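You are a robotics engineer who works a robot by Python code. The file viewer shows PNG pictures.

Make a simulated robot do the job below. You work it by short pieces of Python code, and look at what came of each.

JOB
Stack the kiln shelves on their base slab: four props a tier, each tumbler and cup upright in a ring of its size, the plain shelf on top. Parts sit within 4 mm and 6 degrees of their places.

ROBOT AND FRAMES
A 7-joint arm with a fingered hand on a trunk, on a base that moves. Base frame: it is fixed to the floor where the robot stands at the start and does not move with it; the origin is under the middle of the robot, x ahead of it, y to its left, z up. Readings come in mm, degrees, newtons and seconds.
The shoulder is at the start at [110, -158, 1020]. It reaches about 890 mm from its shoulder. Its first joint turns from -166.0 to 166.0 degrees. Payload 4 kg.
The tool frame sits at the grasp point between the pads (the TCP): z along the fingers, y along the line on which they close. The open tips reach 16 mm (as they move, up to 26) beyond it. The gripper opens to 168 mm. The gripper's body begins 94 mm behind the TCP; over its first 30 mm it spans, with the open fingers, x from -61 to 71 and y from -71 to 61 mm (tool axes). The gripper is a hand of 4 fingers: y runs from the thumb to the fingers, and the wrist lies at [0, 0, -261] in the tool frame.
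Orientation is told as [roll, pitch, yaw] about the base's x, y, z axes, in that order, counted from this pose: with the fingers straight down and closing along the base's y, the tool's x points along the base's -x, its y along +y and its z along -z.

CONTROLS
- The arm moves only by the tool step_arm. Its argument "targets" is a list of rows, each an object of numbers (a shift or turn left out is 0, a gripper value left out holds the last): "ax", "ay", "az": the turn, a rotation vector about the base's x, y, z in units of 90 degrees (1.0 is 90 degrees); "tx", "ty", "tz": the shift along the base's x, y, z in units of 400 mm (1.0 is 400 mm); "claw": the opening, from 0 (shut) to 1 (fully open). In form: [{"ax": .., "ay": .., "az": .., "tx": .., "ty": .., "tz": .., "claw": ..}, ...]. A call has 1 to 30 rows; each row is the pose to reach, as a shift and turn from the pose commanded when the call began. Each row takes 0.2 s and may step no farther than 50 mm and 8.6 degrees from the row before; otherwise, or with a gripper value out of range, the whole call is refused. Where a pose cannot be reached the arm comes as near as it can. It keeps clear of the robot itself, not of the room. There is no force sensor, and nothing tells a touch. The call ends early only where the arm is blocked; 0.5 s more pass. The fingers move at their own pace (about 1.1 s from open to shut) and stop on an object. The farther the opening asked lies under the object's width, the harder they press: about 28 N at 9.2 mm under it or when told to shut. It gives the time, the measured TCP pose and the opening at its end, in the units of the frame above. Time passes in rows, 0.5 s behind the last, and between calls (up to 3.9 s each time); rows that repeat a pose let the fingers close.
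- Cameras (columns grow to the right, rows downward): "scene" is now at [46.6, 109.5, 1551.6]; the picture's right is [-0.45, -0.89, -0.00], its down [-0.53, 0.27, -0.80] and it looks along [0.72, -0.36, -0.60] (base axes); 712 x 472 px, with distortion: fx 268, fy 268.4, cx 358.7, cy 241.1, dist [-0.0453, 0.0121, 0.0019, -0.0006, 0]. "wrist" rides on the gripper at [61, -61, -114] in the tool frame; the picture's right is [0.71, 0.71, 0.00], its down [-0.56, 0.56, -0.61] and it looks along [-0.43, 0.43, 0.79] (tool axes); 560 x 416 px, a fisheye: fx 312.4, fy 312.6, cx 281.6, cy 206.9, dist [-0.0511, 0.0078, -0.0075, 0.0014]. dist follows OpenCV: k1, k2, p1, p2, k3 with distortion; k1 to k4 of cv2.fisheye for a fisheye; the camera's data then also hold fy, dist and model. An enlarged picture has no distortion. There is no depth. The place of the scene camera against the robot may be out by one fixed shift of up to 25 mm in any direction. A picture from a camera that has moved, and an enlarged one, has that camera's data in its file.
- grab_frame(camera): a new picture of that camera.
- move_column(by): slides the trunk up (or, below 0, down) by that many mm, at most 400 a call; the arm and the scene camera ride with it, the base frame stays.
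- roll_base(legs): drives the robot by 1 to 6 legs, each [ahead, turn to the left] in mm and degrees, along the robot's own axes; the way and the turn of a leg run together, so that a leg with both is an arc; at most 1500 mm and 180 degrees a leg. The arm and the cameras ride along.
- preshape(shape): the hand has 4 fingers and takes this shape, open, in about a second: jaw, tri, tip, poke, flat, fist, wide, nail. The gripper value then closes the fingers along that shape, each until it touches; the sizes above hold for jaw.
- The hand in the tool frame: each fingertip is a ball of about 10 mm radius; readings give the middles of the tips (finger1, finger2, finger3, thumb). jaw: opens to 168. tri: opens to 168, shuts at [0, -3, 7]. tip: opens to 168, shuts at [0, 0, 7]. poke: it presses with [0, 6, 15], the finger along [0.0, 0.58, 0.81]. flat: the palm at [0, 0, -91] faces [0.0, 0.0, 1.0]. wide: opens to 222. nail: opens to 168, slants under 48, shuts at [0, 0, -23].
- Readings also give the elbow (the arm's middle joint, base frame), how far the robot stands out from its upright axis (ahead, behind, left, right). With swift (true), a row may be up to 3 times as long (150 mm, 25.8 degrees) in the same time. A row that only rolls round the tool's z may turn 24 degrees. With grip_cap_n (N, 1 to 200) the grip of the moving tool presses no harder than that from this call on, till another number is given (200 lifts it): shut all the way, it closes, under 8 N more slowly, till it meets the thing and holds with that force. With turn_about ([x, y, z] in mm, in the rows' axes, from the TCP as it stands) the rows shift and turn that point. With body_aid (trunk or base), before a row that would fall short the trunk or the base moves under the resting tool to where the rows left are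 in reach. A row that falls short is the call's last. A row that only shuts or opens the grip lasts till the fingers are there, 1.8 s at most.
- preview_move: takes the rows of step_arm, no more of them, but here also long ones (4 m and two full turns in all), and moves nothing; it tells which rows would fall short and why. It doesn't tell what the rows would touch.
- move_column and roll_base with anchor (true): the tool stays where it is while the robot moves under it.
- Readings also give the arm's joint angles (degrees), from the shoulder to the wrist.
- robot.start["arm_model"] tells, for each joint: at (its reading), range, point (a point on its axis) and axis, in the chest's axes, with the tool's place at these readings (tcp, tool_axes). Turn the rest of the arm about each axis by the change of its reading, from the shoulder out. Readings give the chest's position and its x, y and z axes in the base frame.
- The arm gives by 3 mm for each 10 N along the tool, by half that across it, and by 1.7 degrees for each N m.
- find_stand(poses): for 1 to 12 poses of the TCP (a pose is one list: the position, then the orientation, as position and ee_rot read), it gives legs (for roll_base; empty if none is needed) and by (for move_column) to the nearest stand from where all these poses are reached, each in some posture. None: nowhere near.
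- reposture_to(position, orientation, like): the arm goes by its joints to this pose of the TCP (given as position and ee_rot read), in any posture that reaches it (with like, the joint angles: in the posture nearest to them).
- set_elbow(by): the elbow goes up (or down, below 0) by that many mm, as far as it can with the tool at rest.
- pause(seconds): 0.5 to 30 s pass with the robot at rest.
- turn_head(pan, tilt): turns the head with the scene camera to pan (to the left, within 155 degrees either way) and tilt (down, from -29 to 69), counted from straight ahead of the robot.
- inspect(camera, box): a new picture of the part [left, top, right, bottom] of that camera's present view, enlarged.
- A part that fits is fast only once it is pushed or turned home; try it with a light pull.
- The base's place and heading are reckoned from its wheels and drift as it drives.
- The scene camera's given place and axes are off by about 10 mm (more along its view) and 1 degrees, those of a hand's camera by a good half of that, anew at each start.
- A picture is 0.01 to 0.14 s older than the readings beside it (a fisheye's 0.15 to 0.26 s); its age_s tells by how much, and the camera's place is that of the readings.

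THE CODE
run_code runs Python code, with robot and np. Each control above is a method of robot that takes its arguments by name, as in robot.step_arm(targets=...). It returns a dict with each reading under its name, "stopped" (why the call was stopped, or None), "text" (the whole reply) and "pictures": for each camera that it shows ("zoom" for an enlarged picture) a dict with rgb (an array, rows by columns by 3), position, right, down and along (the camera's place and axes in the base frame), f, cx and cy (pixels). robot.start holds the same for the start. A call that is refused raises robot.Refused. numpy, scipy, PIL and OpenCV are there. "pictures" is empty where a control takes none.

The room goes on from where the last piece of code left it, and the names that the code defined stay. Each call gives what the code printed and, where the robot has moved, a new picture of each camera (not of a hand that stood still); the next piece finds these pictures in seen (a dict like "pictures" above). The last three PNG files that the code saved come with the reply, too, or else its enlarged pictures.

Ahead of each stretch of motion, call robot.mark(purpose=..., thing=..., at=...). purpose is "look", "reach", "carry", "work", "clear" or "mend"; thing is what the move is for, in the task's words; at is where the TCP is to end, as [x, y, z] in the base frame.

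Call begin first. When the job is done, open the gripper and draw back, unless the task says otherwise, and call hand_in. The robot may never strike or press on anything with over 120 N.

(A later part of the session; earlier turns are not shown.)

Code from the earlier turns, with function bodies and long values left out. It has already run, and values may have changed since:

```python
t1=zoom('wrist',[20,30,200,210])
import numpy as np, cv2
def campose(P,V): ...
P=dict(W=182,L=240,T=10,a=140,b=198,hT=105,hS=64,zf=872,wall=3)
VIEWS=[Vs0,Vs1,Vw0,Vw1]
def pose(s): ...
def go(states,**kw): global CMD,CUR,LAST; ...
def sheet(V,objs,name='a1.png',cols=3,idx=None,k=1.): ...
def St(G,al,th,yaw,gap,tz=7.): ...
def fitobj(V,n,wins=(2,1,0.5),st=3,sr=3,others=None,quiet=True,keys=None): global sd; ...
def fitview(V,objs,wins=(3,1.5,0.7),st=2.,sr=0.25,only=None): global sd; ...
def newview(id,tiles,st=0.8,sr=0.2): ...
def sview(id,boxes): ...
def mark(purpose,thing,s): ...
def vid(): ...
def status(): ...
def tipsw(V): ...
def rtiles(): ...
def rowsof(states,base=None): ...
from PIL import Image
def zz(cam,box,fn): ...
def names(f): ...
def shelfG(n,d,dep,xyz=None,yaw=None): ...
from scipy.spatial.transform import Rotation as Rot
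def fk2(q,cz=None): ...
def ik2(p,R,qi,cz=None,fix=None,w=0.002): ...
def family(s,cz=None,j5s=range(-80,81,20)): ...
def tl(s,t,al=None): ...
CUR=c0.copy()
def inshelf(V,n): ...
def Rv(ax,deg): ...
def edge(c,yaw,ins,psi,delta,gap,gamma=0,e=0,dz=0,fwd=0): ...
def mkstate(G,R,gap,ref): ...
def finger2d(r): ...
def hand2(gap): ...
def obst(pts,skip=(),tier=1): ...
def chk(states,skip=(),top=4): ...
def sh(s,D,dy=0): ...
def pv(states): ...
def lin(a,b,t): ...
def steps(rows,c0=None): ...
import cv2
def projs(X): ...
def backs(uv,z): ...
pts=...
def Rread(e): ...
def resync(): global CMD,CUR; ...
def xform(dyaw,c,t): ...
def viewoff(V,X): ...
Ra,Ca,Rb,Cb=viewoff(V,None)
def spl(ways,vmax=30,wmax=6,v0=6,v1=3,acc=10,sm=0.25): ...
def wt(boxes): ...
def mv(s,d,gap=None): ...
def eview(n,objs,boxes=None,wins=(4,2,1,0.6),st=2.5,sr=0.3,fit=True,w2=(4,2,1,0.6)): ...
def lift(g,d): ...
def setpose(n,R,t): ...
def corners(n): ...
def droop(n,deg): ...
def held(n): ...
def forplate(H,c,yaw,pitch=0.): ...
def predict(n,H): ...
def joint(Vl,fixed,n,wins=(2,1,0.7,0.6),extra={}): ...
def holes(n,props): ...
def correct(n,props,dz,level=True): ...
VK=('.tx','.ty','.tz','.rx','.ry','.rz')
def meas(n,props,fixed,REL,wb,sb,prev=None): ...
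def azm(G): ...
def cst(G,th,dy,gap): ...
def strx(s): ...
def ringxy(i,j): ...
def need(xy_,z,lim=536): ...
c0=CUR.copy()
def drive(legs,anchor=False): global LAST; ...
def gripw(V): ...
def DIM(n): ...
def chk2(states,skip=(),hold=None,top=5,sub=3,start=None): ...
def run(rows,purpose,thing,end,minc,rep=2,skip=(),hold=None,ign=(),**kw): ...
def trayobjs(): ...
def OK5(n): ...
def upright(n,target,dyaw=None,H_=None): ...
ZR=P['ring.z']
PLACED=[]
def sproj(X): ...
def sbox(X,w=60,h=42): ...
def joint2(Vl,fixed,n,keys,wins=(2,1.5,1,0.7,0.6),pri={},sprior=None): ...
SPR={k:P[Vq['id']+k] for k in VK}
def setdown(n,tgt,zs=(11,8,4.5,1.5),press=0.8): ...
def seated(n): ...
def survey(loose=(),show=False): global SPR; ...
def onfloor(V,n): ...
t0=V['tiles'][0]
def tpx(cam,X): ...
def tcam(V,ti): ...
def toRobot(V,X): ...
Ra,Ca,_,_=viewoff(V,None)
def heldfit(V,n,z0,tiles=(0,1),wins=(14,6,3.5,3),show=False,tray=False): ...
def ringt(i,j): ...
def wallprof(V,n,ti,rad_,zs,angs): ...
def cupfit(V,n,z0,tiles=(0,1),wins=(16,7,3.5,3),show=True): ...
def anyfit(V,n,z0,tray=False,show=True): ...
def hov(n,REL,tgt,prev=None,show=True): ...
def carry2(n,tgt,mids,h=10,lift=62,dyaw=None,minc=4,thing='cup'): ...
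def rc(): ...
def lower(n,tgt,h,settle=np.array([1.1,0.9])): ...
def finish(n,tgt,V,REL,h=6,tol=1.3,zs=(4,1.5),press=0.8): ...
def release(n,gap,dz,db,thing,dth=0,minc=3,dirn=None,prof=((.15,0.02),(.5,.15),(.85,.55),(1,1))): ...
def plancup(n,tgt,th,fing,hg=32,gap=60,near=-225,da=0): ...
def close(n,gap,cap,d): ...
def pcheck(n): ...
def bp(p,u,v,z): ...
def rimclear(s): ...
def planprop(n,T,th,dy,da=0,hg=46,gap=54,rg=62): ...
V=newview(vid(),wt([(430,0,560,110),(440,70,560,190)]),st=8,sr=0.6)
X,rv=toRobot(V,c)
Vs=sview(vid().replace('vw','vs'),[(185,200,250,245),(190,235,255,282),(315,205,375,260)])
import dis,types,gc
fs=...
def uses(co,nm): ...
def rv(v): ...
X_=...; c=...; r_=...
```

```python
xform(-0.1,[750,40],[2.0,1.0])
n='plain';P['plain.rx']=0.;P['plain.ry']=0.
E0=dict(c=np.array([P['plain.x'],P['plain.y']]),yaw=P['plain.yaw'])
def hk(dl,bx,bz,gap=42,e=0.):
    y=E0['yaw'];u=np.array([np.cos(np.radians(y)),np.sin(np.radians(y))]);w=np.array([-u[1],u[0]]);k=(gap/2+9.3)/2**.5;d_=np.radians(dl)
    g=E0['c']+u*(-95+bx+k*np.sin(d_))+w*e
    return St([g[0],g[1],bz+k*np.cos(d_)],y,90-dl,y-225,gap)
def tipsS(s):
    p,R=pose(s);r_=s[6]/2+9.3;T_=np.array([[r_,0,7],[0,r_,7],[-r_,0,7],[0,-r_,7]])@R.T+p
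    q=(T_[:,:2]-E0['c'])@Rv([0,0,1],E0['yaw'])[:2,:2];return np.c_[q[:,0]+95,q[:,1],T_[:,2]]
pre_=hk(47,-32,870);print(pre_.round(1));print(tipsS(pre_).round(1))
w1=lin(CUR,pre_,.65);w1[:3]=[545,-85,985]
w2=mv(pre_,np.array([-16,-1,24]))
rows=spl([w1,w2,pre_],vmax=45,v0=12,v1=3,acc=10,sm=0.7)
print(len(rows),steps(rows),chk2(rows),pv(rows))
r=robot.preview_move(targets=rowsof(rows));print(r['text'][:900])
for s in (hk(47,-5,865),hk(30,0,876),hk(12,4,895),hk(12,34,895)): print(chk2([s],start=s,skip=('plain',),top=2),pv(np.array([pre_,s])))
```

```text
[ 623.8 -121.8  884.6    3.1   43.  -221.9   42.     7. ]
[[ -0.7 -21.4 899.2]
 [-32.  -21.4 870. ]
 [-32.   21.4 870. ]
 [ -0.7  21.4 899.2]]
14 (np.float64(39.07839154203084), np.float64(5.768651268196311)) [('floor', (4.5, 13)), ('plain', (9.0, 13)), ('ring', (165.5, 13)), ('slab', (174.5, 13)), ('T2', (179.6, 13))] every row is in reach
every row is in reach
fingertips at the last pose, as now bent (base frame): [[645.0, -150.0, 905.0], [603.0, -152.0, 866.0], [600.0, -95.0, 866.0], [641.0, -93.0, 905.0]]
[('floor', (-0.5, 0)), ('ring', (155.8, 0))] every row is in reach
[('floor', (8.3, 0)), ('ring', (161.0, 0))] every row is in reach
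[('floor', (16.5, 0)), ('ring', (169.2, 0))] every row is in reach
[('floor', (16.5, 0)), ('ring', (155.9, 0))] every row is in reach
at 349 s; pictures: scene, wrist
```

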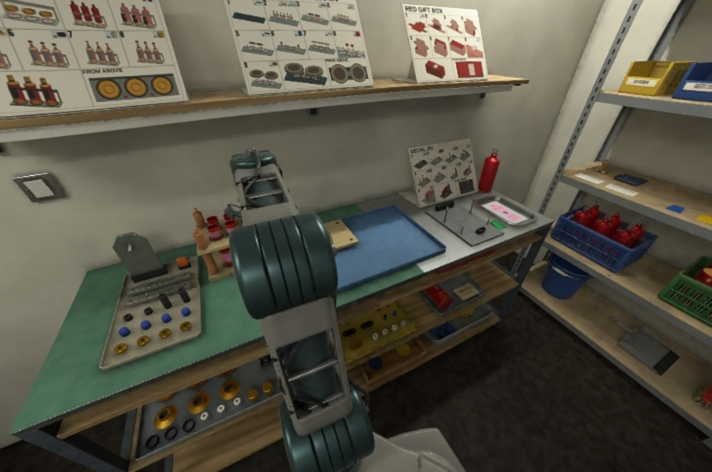

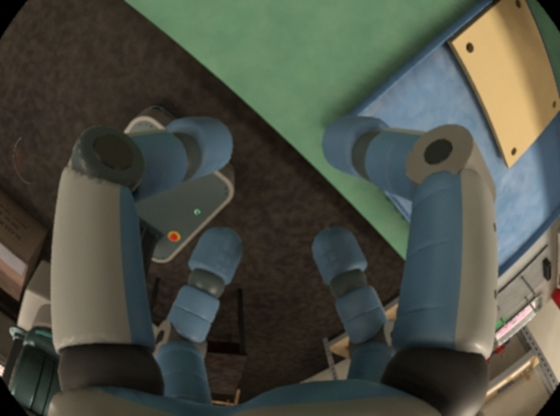

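```python
print(r.keys())
ZP=ZR+P['hS']+P['T']
def placeS(dz,ins=32,dl=-11,gap=0,back=0):
    y=P['ring.yaw'];u=np.array([np.cos(np.radians(y)),np.sin(np.radians(y))]);g=np.array([P['ring.x'],P['ring.y']])+u*(-95+ins-back)
    return St([g[0],g[1],ZP-P['T']/2+dz],y,90-dl,y-225,gap)
seq=list(rows[[3,6,9,11,13]])+[hk(47,-5,865),hk(30,0,876),hk(12,4,895),hk(12,34,895),hk(0,45,950),hk(-11,35,1060),placeS(60,back=30),placeS(30),placeS(0),placeS(0,back=70,gap=50)]
r=robot.preview_move(targets=rowsof(np.array(seq)));print(r['text'][:700])
for g_ in (14,30,40,50): print(g_,chk2([placeS(0,gap=g_)],start=placeS(0,gap=g_),skip=('plain',),top=4))
```

```text
dict_keys(['stopped', 'text', 'every row is in reach', 'fingertips at the last pose, as now bent (base frame)', 'pictures'])
every row is in reach
fingertips at the last pose, as now bent (base frame): [[640.0, 174.0, 1083.0], [651.0, 175.0, 1026.0], [649.0, 231.0, 1027.0], [637.0, 231.0, 1082.0]]
14 [('C6', (5.4, 0)), ('ring', (12.2, 0)), ('C5', (25.4, 0)), ('C3', (26.2, 0))]
30 [('C6', (4.6, 0)), ('ring', (7.5, 0)), ('C5', (20.2, 0)), ('C3', (21.0, 0))]
40 [('ring', (5.0, 0)), ('C6', (5.7, 0)), ('C5', (17.0, 0)), ('C3', (17.9, 0))]
50 [('ring', (2.9, 0)), ('C6', (7.4, 0)), ('C5', (13.8, 0)), ('C3', (14.7, 0))]
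at 349 s; pictures: scene, wrist
```

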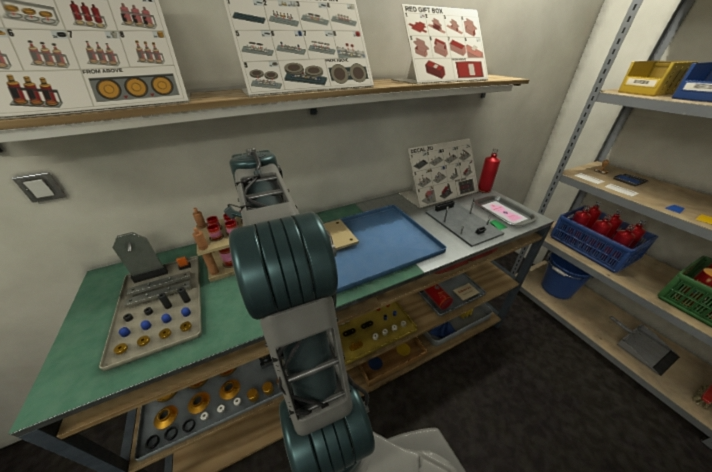

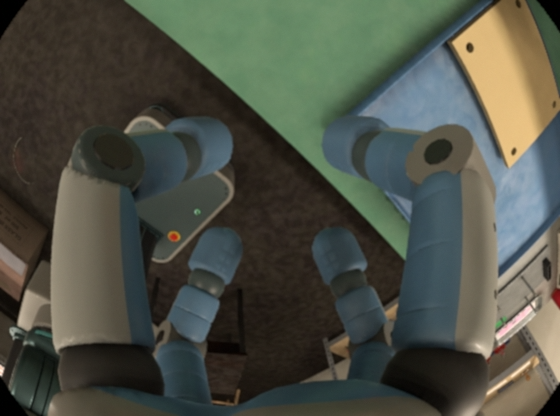

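```python
run(rows,'reach','plain shelf',hk(47,-6,865.3),4,rep=2)
PB=[(0,40,160,200),(130,40,290,200),(270,40,430,200),(400,40,560,200),(200,130,360,290),(0,130,130,260),(430,130,560,260)]
V=newview(vid(),wt(PB),st=3,sr=0.3)
fitview(V,['plain'],wins=(5,3,1.5,0.7),st=3,sr=0.25)
c=np.array([P['plain.x']-95,P['plain.y'],P['plain.z']]);X_,r_=toRobot(V,c);print((X_-c).round(1),r_.round(2))
print(inshelf(V,'plain').round(1)+[95,0,P['plain.z']]);print(tipsS(CUR).round(1))
sheet(V,['plain'],'a1.png',cols=4)
```

```text
14 [39.1  5.8] [('floor', (4.5, 13)), ('plain', (9.0, 13)), ('ring', (165.5, 13)), ('slab', (174.5, 13)), ('T2', (179.6, 13))] every row is in reach stretch 250
t 353.3 stopped None | cmd [ 619.   -122.07  889.73] | read-cmd [-2.   -1.73 -0.73] [0.05 0.15 0.05] | fk-cmd [-214.29 -259.08  270.28] [-70.2    2.57  71.88]
   gap 42.9 [[29.5, -0.1, 6.8], [0.9, 30.1, 7.1], [-30.6, -0.3, 6.0], [-0.2, -30.4, 5.9]] q [-16.2, 44.5, 49.7, 82.3, -19.5, 8.4, 115.8] chest z 1101.0
   NOTE ["joints allow a turn about the tool's z of: [50.0, -290.0]"]
n 120 median|r| 0.08 >1.5px 0.0
   vw143.tx 3.06±0.24, vw143.ty 1.10±0.59, vw143.tz -0.09±0.22, vw143.rx -0.03±0.10, vw143.ry 0.01±0.08, vw143.rz 0.11±0.09
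[-3.  -1.1  0.1] [ 0.03 -0.01 -0.11]
[[  2.5  -20.3  898.74]
 [-27.8  -21.5  870.14]
 [-29.1   22.3  870.44]
 [  2.1   22.1  899.64]]
[[ -0.7 -21.4 899.2]
 [-32.  -21.4 870. ]
 [-32.   21.4 870. ]
 [ -0.7  21.4 899.2]]
at 353 s; pictures: scene, wrist
```

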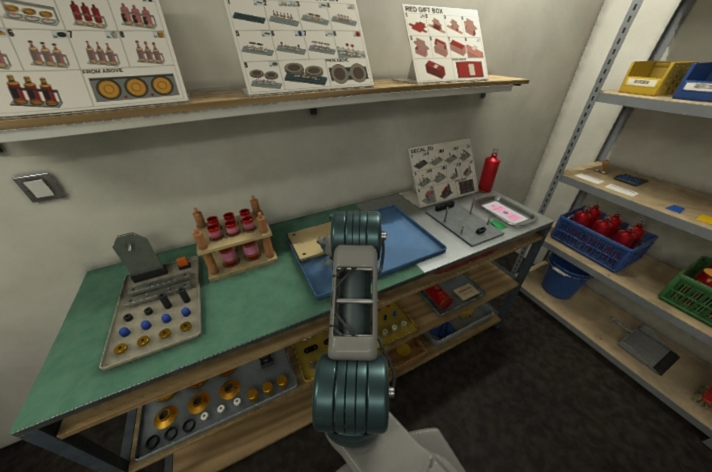

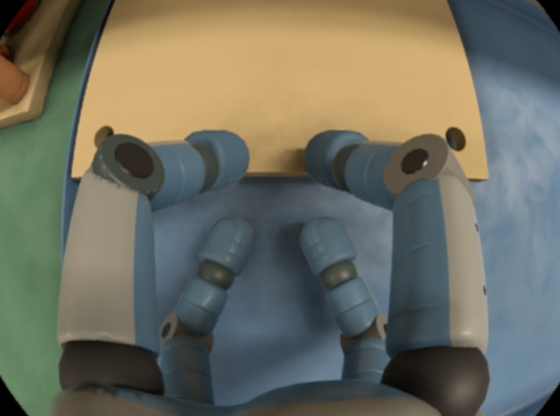

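```python
u_=np.array([np.cos(np.radians(E0['yaw'])),np.sin(np.radians(E0['yaw']))])
xform(-0.05,[640,-120],-3.2*u_+[0,-0.5]);E0=dict(c=np.array([P['plain.x'],P['plain.y']]),yaw=P['plain.yaw'])
print(tipsS(CUR).round(1))
rows=np.array([hk(45,-26,869),hk(43,-22.5,867.7),hk(41,-19,866.3),hk(39.5,-15.5,865.2),hk(39,-12,864.8),hk(39,-9,864.7),hk(39,-6.5,864.7),hk(39,-4.5,864.7)])
print(steps(rows),pv(rows))
go(np.vstack([rows,rows[-1],rows[-1]]))
def pview(fixed=(),boxes=None,keys=('.x','.y','.yaw'),wins=(6,3,1.5,0.7)):
    V=newview(vid(),wt(boxes or PB),st=3,sr=0.3)
    if fixed: fitview(V,list(fixed),wins=(4,2,1,0.7),st=2,sr=0.2)
    fitobj(V,'plain',wins=wins,keys=['plain'+k for k in keys])
    print('tips from near bottom edge',(inshelf(V,'plain')+[95,0,P['T']]).round(1).tolist())
    return V
PB=[(40,0,200,160),(200,0,360,160),(360,0,520,160),(30,110,170,250),(210,130,350,270),(400,110,540,250),(0,10,110,160)]
V=pview(keys=('.x','.y','.z','.yaw'))
print(tipsS(CUR).round(1),(np.array([P['plain.x'],P['plain.y']])-E0['c']).round(1))
zz('wrist',(190,130,370,290),'z1.png');
```

```text
[[  2.6 -20.9 899.2]
 [-28.8 -21.  870. ]
 [-28.8  21.9 870. ]
 [  2.5  21.9 899.2]]
(np.float64(3.3328442340037334), np.float64(2.0006248389308405)) every row is in reach
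t 355.3 stopped None | cmd [ 640.41 -121.41  885.76] | read-cmd [-2.01 -1.49  0.44] [0.1  0.1  0.23] | fk-cmd [-204.57 -262.87  279.57] [-80.63  -0.25  63.09]
   gap 42.9 [[29.5, -0.1, 6.8], [0.9, 30.1, 7.1], [-30.6, -0.3, 6.0], [-0.2, -30.4, 5.9]] q [-18.3, 48.0, 54.6, 80.5, -23.1, -1.6, 114.0] chest z 1102.1
   NOTE ["joints allow a turn about the tool's z of: [50.0, -280.0]"]
n 154 median|r| 0.16 >1.5px 0.0
   plain.x 732.96±0.06, plain.y -116.08±0.08, plain.z 881.14±0.07, plain.yaw 3.08±0.06
tips from near bottom edge [[21.3, -21.1, 28.9], [-4.7, -22.3, -3.6], [-6.0, 21.5, -3.5], [20.8, 21.3, 29.8]]
[[ 22.5 -21.4 898. ]
 [ -4.5 -21.4 864.7]
 [ -4.5  21.4 864.7]
 [ 22.5  21.4 898. ]] [1.2 0.4]
at 355 s; pictures: scene, wrist, z1.png
```

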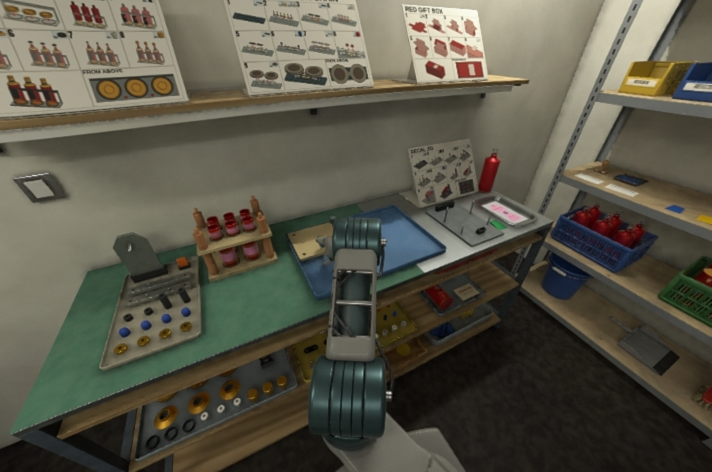

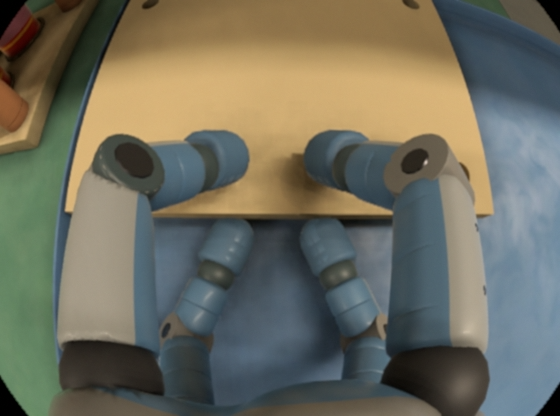

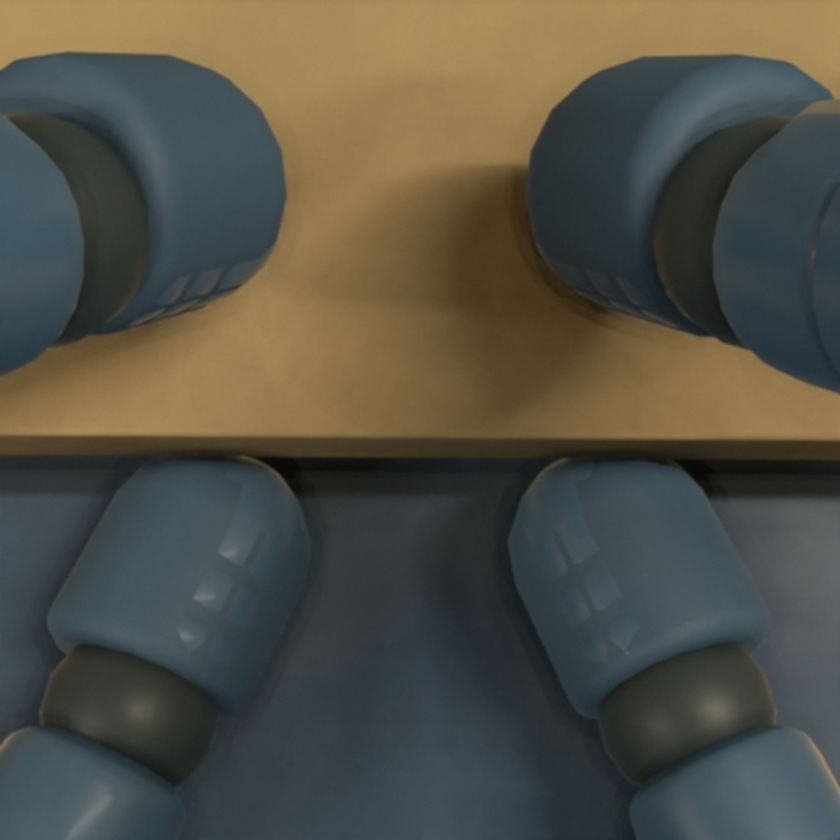

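```python
Vprev=[v for v in globals().values() if isinstance(v,dict) and v.get('id')=='vw143']
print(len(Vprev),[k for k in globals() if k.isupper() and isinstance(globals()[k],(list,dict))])
Vw=V
Vs=sview(vid().replace('vw','vs'),[(185,200,250,245),(225,200,290,245),(190,235,255,282),(230,230,295,275),(280,215,340,260)])
for k in VK: P[Vs['id']+k]=P['vs142'+k]
fitview(Vs,['ring','slab','T1','T2']+PLACED,wins=(6,3,1.5,0.8),st=5,sr=0.3)
keep={k:P[k] for k in('plain.x','plain.y','plain.z','plain.yaw')}
P['plain.z']=880.84;fitobj(Vs,'plain',wins=(4,2,1,0.7),keys=['plain.x','plain.y','plain.yaw'])
print('moved',(np.array([P['plain.x'],P['plain.y']])-E0['c']).round(2),round(P['plain.yaw']-E0['yaw'],2))
P.update(keep)
pz=zz('scene',(280,215,340,255),'z2.png')
# where the model balls are in the wrist zoom
cam=tcam(Vw,4);im=cam[2]['rgb'].copy();T_=tipsw(Vw)
for t_ in T_:
    d_=t_-cam[1];d_/=np.linalg.norm(d_);a_=np.cross(d_,[0,0,1]);a_/=np.linalg.norm(a_);b_=np.cross(d_,a_)
    for q in tpx(cam,t_+9.8*(np.cos(np.arange(48)*np.pi/24)[:,None]*a_+np.sin(np.arange(48)*np.pi/24)[:,None]*b_)): cv2.circle(im,(int(q[0]),int(q[1])),1,(0,255,0),-1)
Image.fromarray(cv2.resize(im,(900,900))).save('z1.png')
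```

```text
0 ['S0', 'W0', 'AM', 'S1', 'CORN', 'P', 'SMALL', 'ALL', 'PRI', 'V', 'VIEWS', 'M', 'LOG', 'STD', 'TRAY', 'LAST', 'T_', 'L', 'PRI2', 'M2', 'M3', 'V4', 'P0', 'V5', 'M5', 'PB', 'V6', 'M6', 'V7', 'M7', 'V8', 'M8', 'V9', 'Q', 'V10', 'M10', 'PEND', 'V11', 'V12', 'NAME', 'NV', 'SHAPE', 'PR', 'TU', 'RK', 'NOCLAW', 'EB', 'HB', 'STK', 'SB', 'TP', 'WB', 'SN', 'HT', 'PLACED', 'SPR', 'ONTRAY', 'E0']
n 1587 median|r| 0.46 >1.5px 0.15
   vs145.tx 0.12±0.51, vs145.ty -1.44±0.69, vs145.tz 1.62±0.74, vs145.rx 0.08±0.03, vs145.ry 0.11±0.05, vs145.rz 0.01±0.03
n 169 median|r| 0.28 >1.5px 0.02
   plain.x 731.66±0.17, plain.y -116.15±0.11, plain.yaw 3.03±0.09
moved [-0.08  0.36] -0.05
at 355 s; pictures: z2.png, z1.png
```

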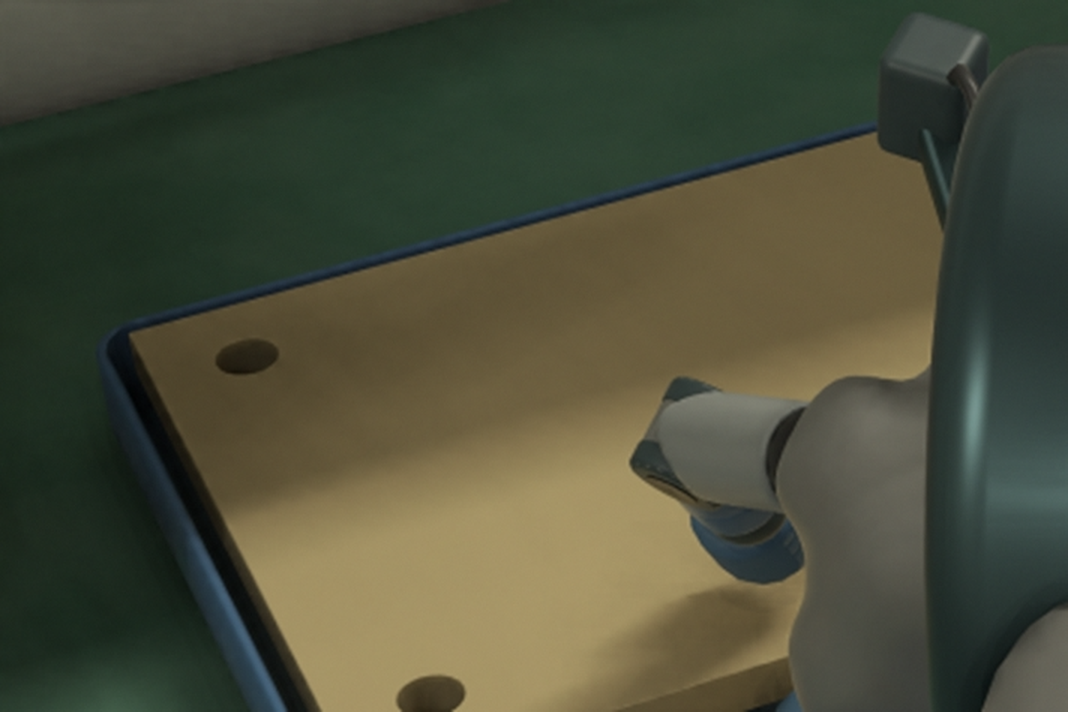

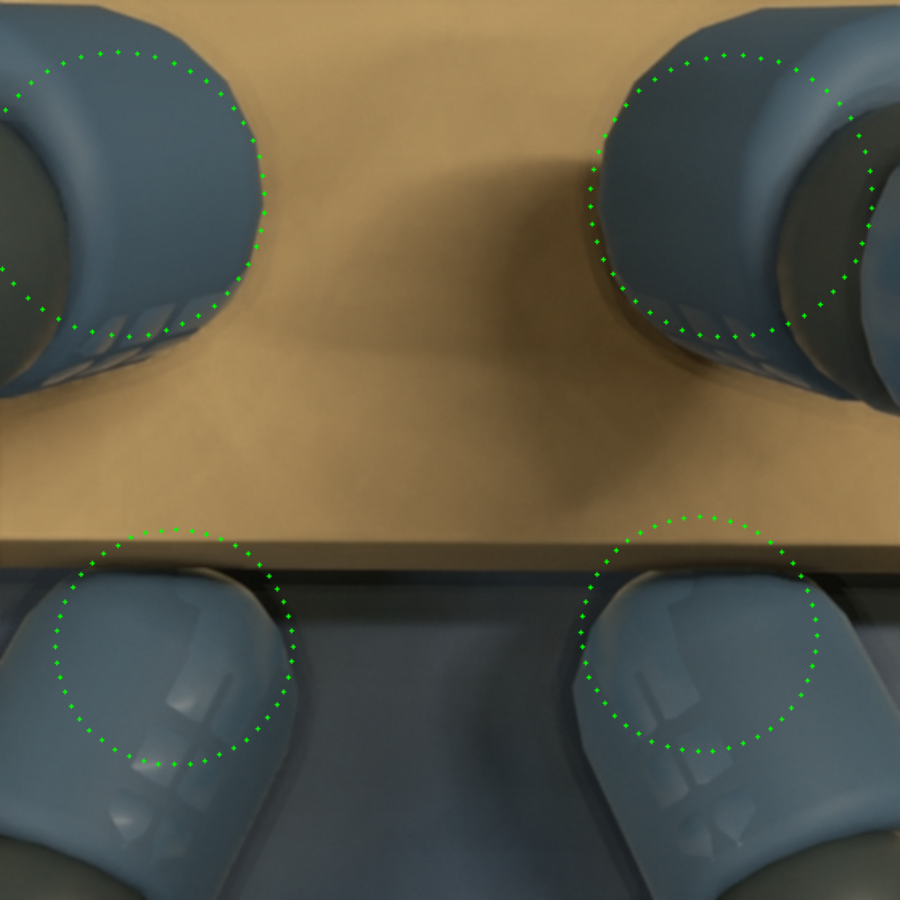

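```python
print(type(VIEWS),len(VIEWS))
Vp=VIEWS['vw143'] if isinstance(VIEWS,dict) else [v for v in VIEWS if v['id']=='vw143'][0]
c0=tcam(Vp,4);c1=tcam(Vw,4)
# warp the earlier tile to the present tile (same camera-hand relation)
def Kof(t): return np.array([[t['f'],0,t['cx']],[0,t['f'],t['cy']],[0,0,1.]])
print(c0[2].keys())
t0,t1=c0[2],c1[2]
Ra,Ca=campose(P,Vp) if np.ndim(campose(P,Vp)[0])==2 else campose(P,Vp)[::-1]
Rb,Cb=campose(P,Vw) if np.ndim(campose(P,Vw)[0])==2 else campose(P,Vw)[::-1]
pts=np.array([[x,y,150.] for x in(-25,25) for y in(-25,25)])
def px(cam,R_,C_):
    return tpx(cam,pts@R_.T+C_) if R_[:,2]@(np.array([.7,0,-.7]))>0.5 and abs(R_[2,0])<.3 else tpx(cam,pts@R_+C_)
Hm=cv2.getPerspectiveTransform(px(c0,Ra,Ca).astype(np.float32),px(c1,Rb,Cb).astype(np.float32))
wp=cv2.warpPerspective(t0['rgb'],Hm,t1['rgb'].shape[1::-1])
a_=np.vstack([wp[300:480],t1['rgb'][300:480],((wp[300:480].astype(int)+t1['rgb'][300:480])//2).astype(np.uint8)])
Image.fromarray(np.clip(cv2.resize(a_,None,fx=1.8,fy=1.8,interpolation=cv2.INTER_CUBIC)*1.5,0,255).astype(np.uint8)).save('z1.png')
```

```text
<class 'list'> 6
Traceback (most recent call last):
  File "code212", line 2, in <module>
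    Vp=VIEWS['vw143'] if isinstance(VIEWS,dict) else [v for v in VIEWS if v['id']=='vw143'][0]
                                                     ~~~~~~~~~~~~~~~~~~~~~~~~~~~~~~~~~~~~~~^^^
IndexError: list index out of range
at 355 s; pictures: none, as the robot has not moved
```

```python
import os,glob
print(os.getcwd());fl=sorted(glob.glob('*.png'),key=os.path.getmtime);print(len(fl),fl[-30:])
```

```text
/workdir/runs/start0
8 ['w.png', 'z3.png', 's.png', 'a3.png', 'a2.png', 'a1.png', 'z2.png', 'z1.png']
at 355 s; pictures: none, as the robot has not moved
```

```python
A_=np.array(Image.open('a1.png'));print(A_.shape)
s_=A_.shape[1]//4;old=cv2.resize(A_[s_:2*s_,0:s_],(560,560),interpolation=cv2.INTER_CUBIC)
new=cv2.resize(wt([(200,130,360,290)])[0]['rgb'],(560,560))
a_=np.vstack([old[270:420,40:520],new[270:420,40:520],((old[270:420,40:520].astype(int)+new[270:420,40:520])//2).astype(np.uint8)])
Image.fromarray(np.clip(cv2.resize(a_,None,fx=2.2,fy=2.2,interpolation=cv2.INTER_CUBIC)*1.6,0,255).astype(np.uint8)).save('z1.png')
```

```text
(1120, 2240, 3)
at 355 s; pictures: z1.png
```

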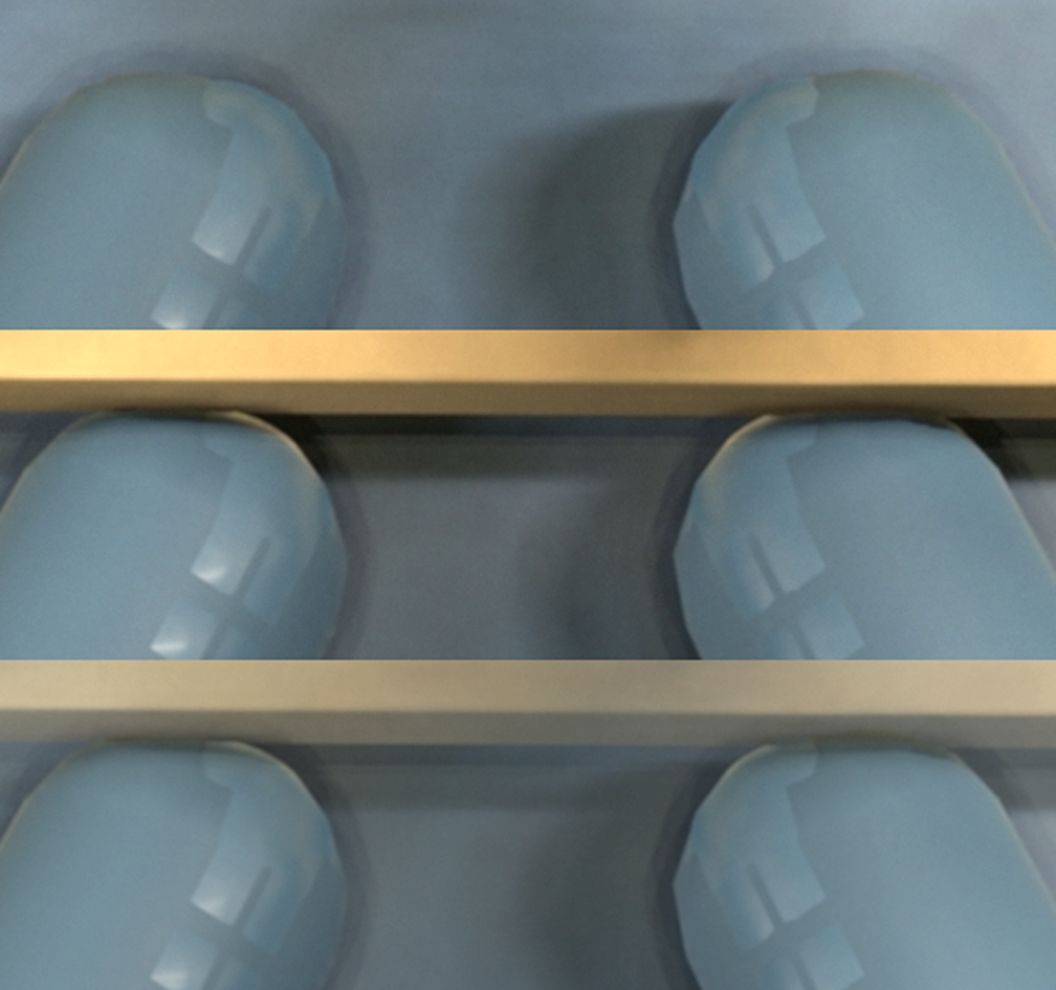

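```python
pz=zz('scene',(284,219,320,243),'z2.png')
im=pz['rgb'].astype(float);print(im.shape)
for x in (200,400,600):
    col=im[:,x-3:x+4].mean(1);blue=col[:,2]-col[:,1];y0=int(np.argmax(blue[:300]))
    print(x,y0,[(y,col[y].round().astype(int).tolist()) for y in range(y0-9,y0+11,2)])
```

```text
(475, 712, 3)
200 252 [(243, [32, 49, 36]), (245, [32, 48, 35]), (247, [33, 49, 42]), (249, [37, 52, 57]), (251, [35, 50, 60]), (253, [30, 42, 54]), (255, [22, 32, 42]), (257, [25, 30, 33]), (259, [64, 60, 47]), (261, [84, 74, 49])]
400 198 [(189, [40, 60, 45]), (191, [40, 60, 45]), (193, [40, 59, 50]), (195, [42, 60, 64]), (197, [45, 61, 73]), (199, [38, 53, 65]), (201, [28, 40, 52]), (203, [25, 33, 39]), (205, [70, 67, 54]), (207, [104, 93, 65])]
600 145 [(136, [45, 64, 49]), (138, [45, 64, 49]), (140, [44, 63, 56]), (142, [43, 62, 69]), (144, [42, 59, 71]), (146, [33, 47, 58]), (148, [23, 35, 44]), (150, [34, 38, 38]), (152, [83, 76, 57]), (154, [102, 89, 60])]
at 355 s; pictures: z2.png
```

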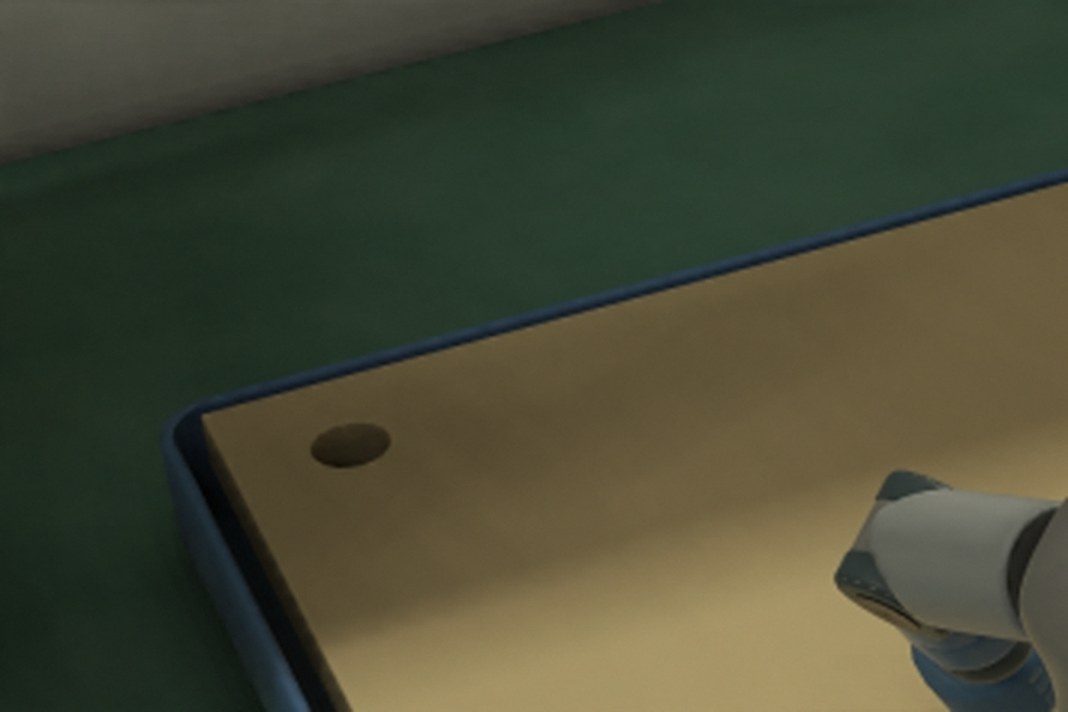

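```python
pc=dict(pz);pc['position']=np.array(pz['position'])+np.array([pz['right'],pz['down'],pz['along']]).T@[P['scene.tx'],P['scene.ty'],P['scene.tz']]
for x,yo,yi,ys in((200,247.3,253,258.7),(400,193.5,199,205),(600,140,145.5,151.3)):
    s0=bp(pc,x,ys,880.8);print([round(float((bp(pc,x,y,z)-s0)[:2]@u_),1) for y,z in((yo,875.0),(yi,875.5),(ys,872))])
```

```text
[14.4, 10.7, 13.0]
[14.5, 10.9, 13.0]
[14.6, 10.9, 13.0]
at 355 s; pictures: none, as the robot has not moved
```

```python
mark('work','plain shelf',hk(39,8,864.7))
rows=np.array([hk(39,-2.5,864.7),hk(39,0,864.7),hk(39,2.5,864.7),hk(39,4.5,864.7)])
go(np.vstack([rows,rows[-1],rows[-1]]))
SBX=[(185,200,250,245),(225,200,290,245),(190,235,255,282),(230,230,295,275),(280,215,340,260)]
def sshelf(keys=('.x','.y','.yaw'),wins=(5,3,1.5,0.7)):
    Vs=sview(vid().replace('vw','vs'),SBX)
    for k in VK: P[Vs['id']+k]=P['vs145'+k]
    fitview(Vs,['ring','slab','T1','T2']+PLACED,wins=(3,1.5,0.8),st=4,sr=0.3)
    fitobj(Vs,'plain',wins=wins,keys=['plain'+k for k in keys])
    print('moved along/across',((np.array([P['plain.x'],P['plain.y']])-E0['c'])@Rv([0,0,1],E0['yaw'])[:2,:2]).round(2),'yaw',round(P['plain.yaw']-E0['yaw'],2))
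    return Vs
P['plain.x']+=7;V=pview(keys=('.x','.y','.z','.yaw'))
P['plain.z']=880.84;Vs=sshelf()
pz=zz('scene',(284,219,320,243),'z2.png');zz('wrist',(190,130,370,290),'z1.png');
```

```text
t 356.7 stopped None | cmd [ 649.4  -120.93  885.76] | read-cmd [-3.2  -1.27  0.44] [-0.03  0.62 -0.  ] | fk-cmd [-211.55 -269.07  280.25] [-80.45   0.7   63.34]
   gap 42.6 [[29.5, -0.1, 6.8], [-0.6, 30.6, 7.1], [-30.1, 0.0, 7.1], [-0.2, -30.4, 5.9]] q [-17.5, 46.5, 55.5, 78.4, -22.5, -0.4, 114.9] chest z 1102.1
   NOTE ["joints allow a turn about the tool's z of: [50.0, -290.0]"]
n 153 median|r| 0.18 >1.5px 0.0
   plain.x 739.02±0.06, plain.y -116.49±0.08, plain.z 880.33±0.07, plain.yaw 3.64±0.07
tips from near bottom edge [[23.2, -21.3, 28.8], [-3.6, -21.5, -4.8], [-2.7, 21.0, -4.2], [23.2, 21.1, 29.7]]
n 1585 median|r| 0.46 >1.5px 0.16
   vs147.tx -0.05±0.51, vs147.ty -1.25±0.69, vs147.tz 1.42±0.74, vs147.rx 0.07±0.03, vs147.ry 0.10±0.04, vs147.rz 0.02±0.03
n 170 median|r| 0.24 >1.5px 0.01
   plain.x 736.67±0.17, plain.y -116.18±0.11, plain.yaw 3.36±0.09
moved along/across [4.94 0.05] yaw 0.28
at 357 s; pictures: scene, wrist, z2.png, z1.png
```

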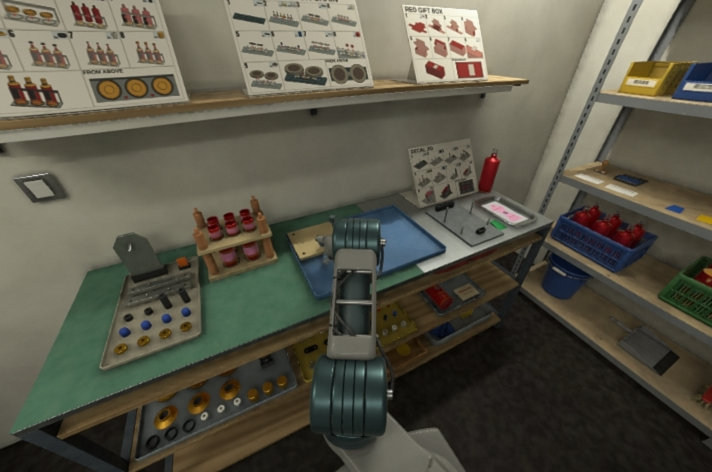

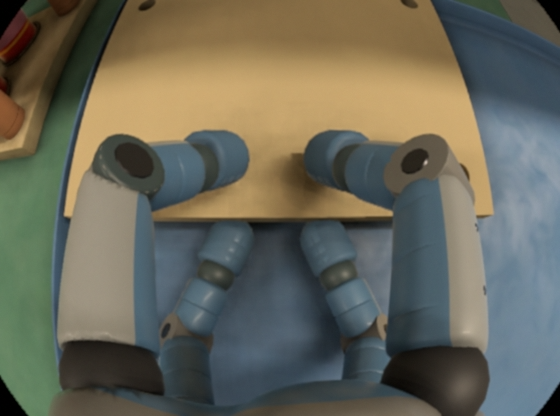

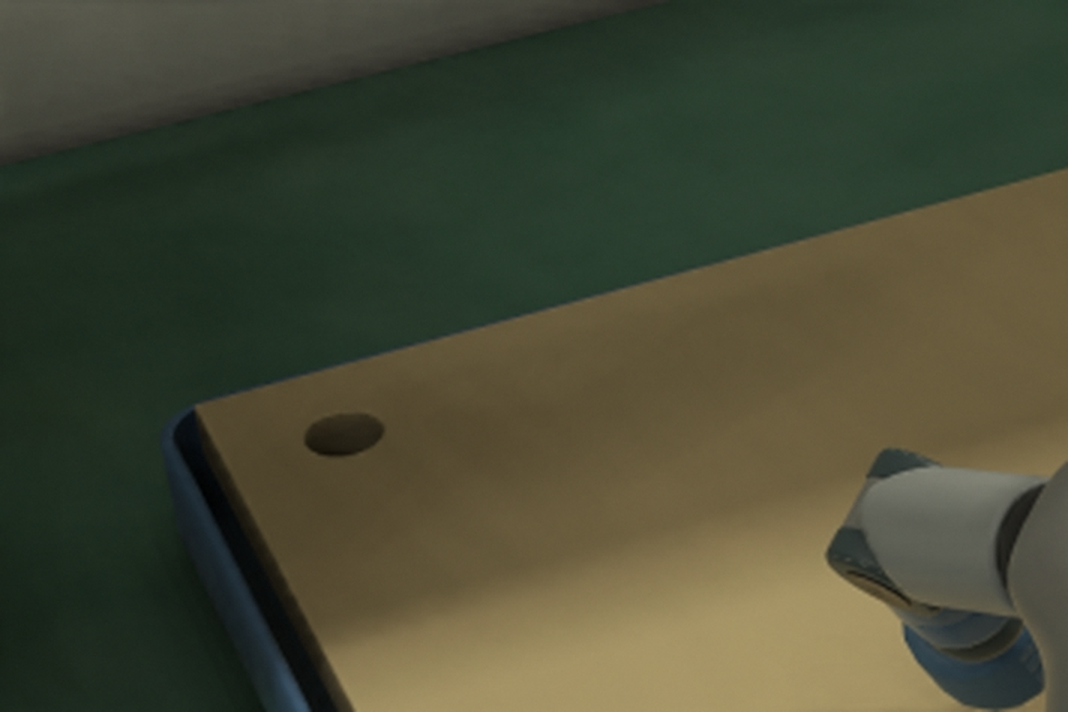

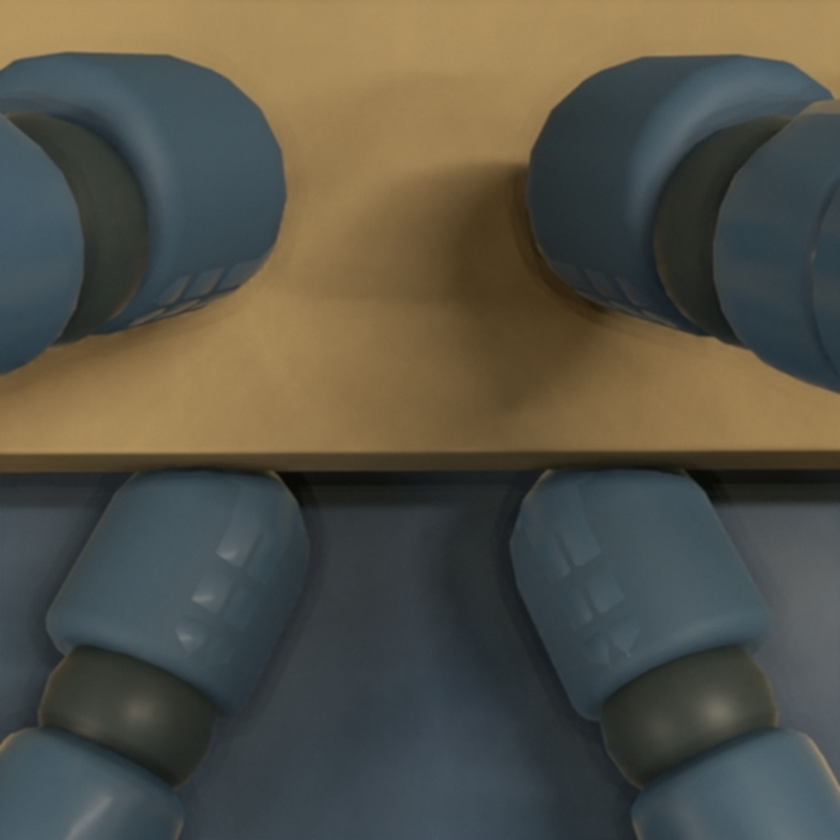

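```python
rows=np.array([hk(*a) for a in((36,5.5,865.7),(33,6.7,867.2),(30,8,869.3),(27,9.3,872),(24,10.6,875.3),(21,12,879),(18,13.5,883),(15,15,887))])
print(steps(rows),pv(rows),chk2(rows[1:],start=rows[0],skip=('plain',),top=2))
mark('work','plain shelf',rows[-1])
go(np.vstack([rows,rows[-1],rows[-1]]))
zz('wrist',(170,110,390,330),'z1.png');zz('scene',(280,210,350,270),'z2.png');
```

```text
(np.float64(4.041679970536915), np.float64(3.000000000000055)) every row is in reach [('floor', (-0.0, 0)), ('ring', (157.4, 0))]
t 359.2 stopped None | cmd [ 650.64 -120.86  909.51] | read-cmd [-2.84 -0.74 -3.11] [ 0.15  0.47 -0.26] | fk-cmd [-184.89 -238.13  302.1 ] [-104.75  -14.34   27.82]
   gap 43.2 [[29.5, -0.1, 6.8], [-0.6, 30.6, 7.1], [-32.0, 0.2, 7.1], [-0.2, -30.4, 5.9]] q [-19.8, 55.3, 63.8, 84.3, -41.4, -31.5, 99.5] chest z 1102.1
   NOTE ["joints allow a turn about the tool's z of: [70.0, -280.0]"]
at 359 s; pictures: scene, wrist, z1.png, z2.png
```

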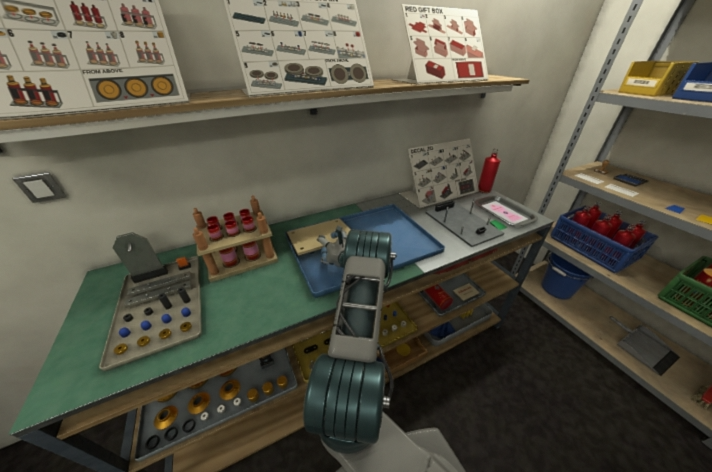

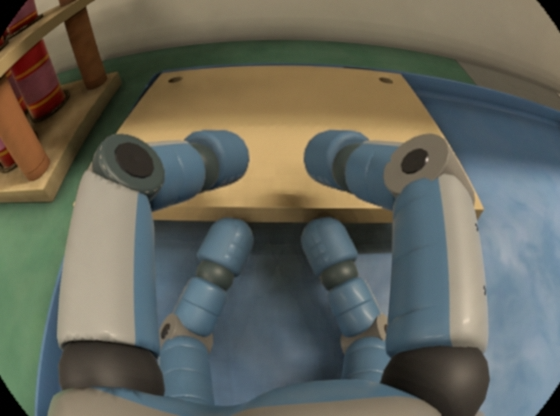

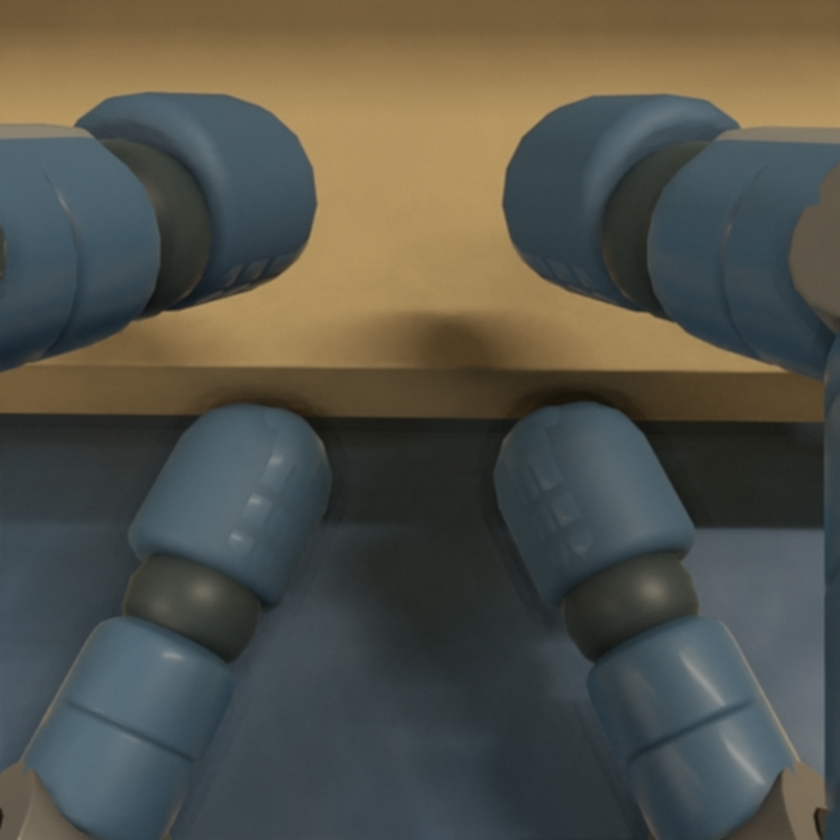

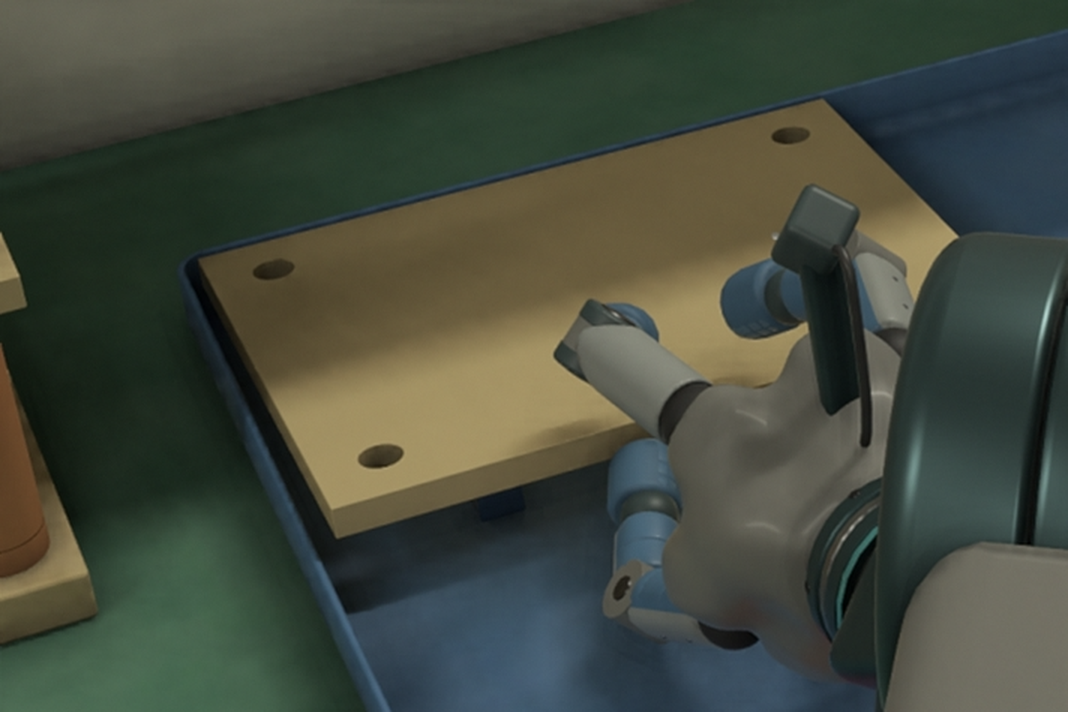

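```python
P['plain.ry']=5.5;P['plain.z']=880.84+9;P['plain.x']=E0['c'][0]+7
PB2=[(100,30,260,170),(200,30,360,170),(320,30,480,170),(40,140,180,260),(200,150,360,280),(400,140,540,260),(0,40,140,220)]
V=newview(vid(),wt(PB2),st=3,sr=0.3)
fitview(V,['slab','T2','T3','U3','U4','U1','U2'],wins=(5,3,1.5,0.7),st=3,sr=0.25)
PK=['plain'+k for k in('.x','.y','.z','.rx','.ry','.yaw')]
fitobj(V,'plain',wins=(8,5,3,1.5,0.7),keys=PK)
Vs=sview(vid().replace('vw','vs'),SBX+[(310,210,370,255)])
for k in VK: P[Vs['id']+k]=P['vs145'+k]
joint([V,Vs],['ring','slab','T1','T2','T3']+PLACED,'plain',wins=(3,2,1,0.7))
print('tips from near bottom edge',(inshelf(V,'plain')+[95,0,P['T']]).round(1).tolist())
cs=corners('plain');q=(cs[:,:2]-E0['c'])@Rv([0,0,1],E0['yaw'])[:2,:2];print(np.c_[q+[95,0],cs[:,2]].round(1))
tw=tipsw(V);q=(tw[:,:2]-E0['c'])@Rv([0,0,1],E0['yaw'])[:2,:2];print('tips',np.c_[q+[95,0],tw[:,2]].round(1));print(tipsS(CUR).round(1))
sheet(V,['plain'],'a1.png',cols=4)
```

```text
n 548 median|r| 0.45 >1.5px 0.12
   vw148.tx -0.80±0.33, vw148.ty 0.92±0.44, vw148.tz 1.13±0.68, vw148.rx -0.17±0.09, vw148.ry 0.12±0.08, vw148.rz -0.19±0.06
n 125 median|r| 0.21 >1.5px 0.17
   plain.x 743.90±0.32, plain.y -118.09±0.88, plain.z 888.55±0.28, plain.rx 0.42±0.21, plain.ry 4.27±0.10, plain.yaw 3.63±0.44
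n 2509 median|r| 0.42 >1.5px 0.14
{'plain.x': 745.59, 'plain.y': -116.39, 'plain.z': 886.55, 'plain.rx': 0.14, 'plain.ry': 3.88, 'plain.yaw': 2.71}
tips from near bottom edge [[8.7, -20.0, 46.5], [0.8, -20.7, 4.3], [0.3, 23.0, 3.3], [7.7, 22.4, 46.8]]
[[  12.4 -125.   880.6]
 [  14.1  125.   882.1]
 [ 202.  -126.1  867.8]
 [ 203.7  123.8  869.2]]
tips [[ 25.  -20.3 927. ]
 [ 14.2 -20.7 885.4]
 [ 14.   23.  884.8]
 [ 24.2  22.1 927.7]]
[[ 26.1 -21.4 928.4]
 [ 15.  -21.4 887. ]
 [ 15.   21.4 887. ]
 [ 26.1  21.4 928.4]]
at 359 s; pictures: none, as the robot has not moved
```

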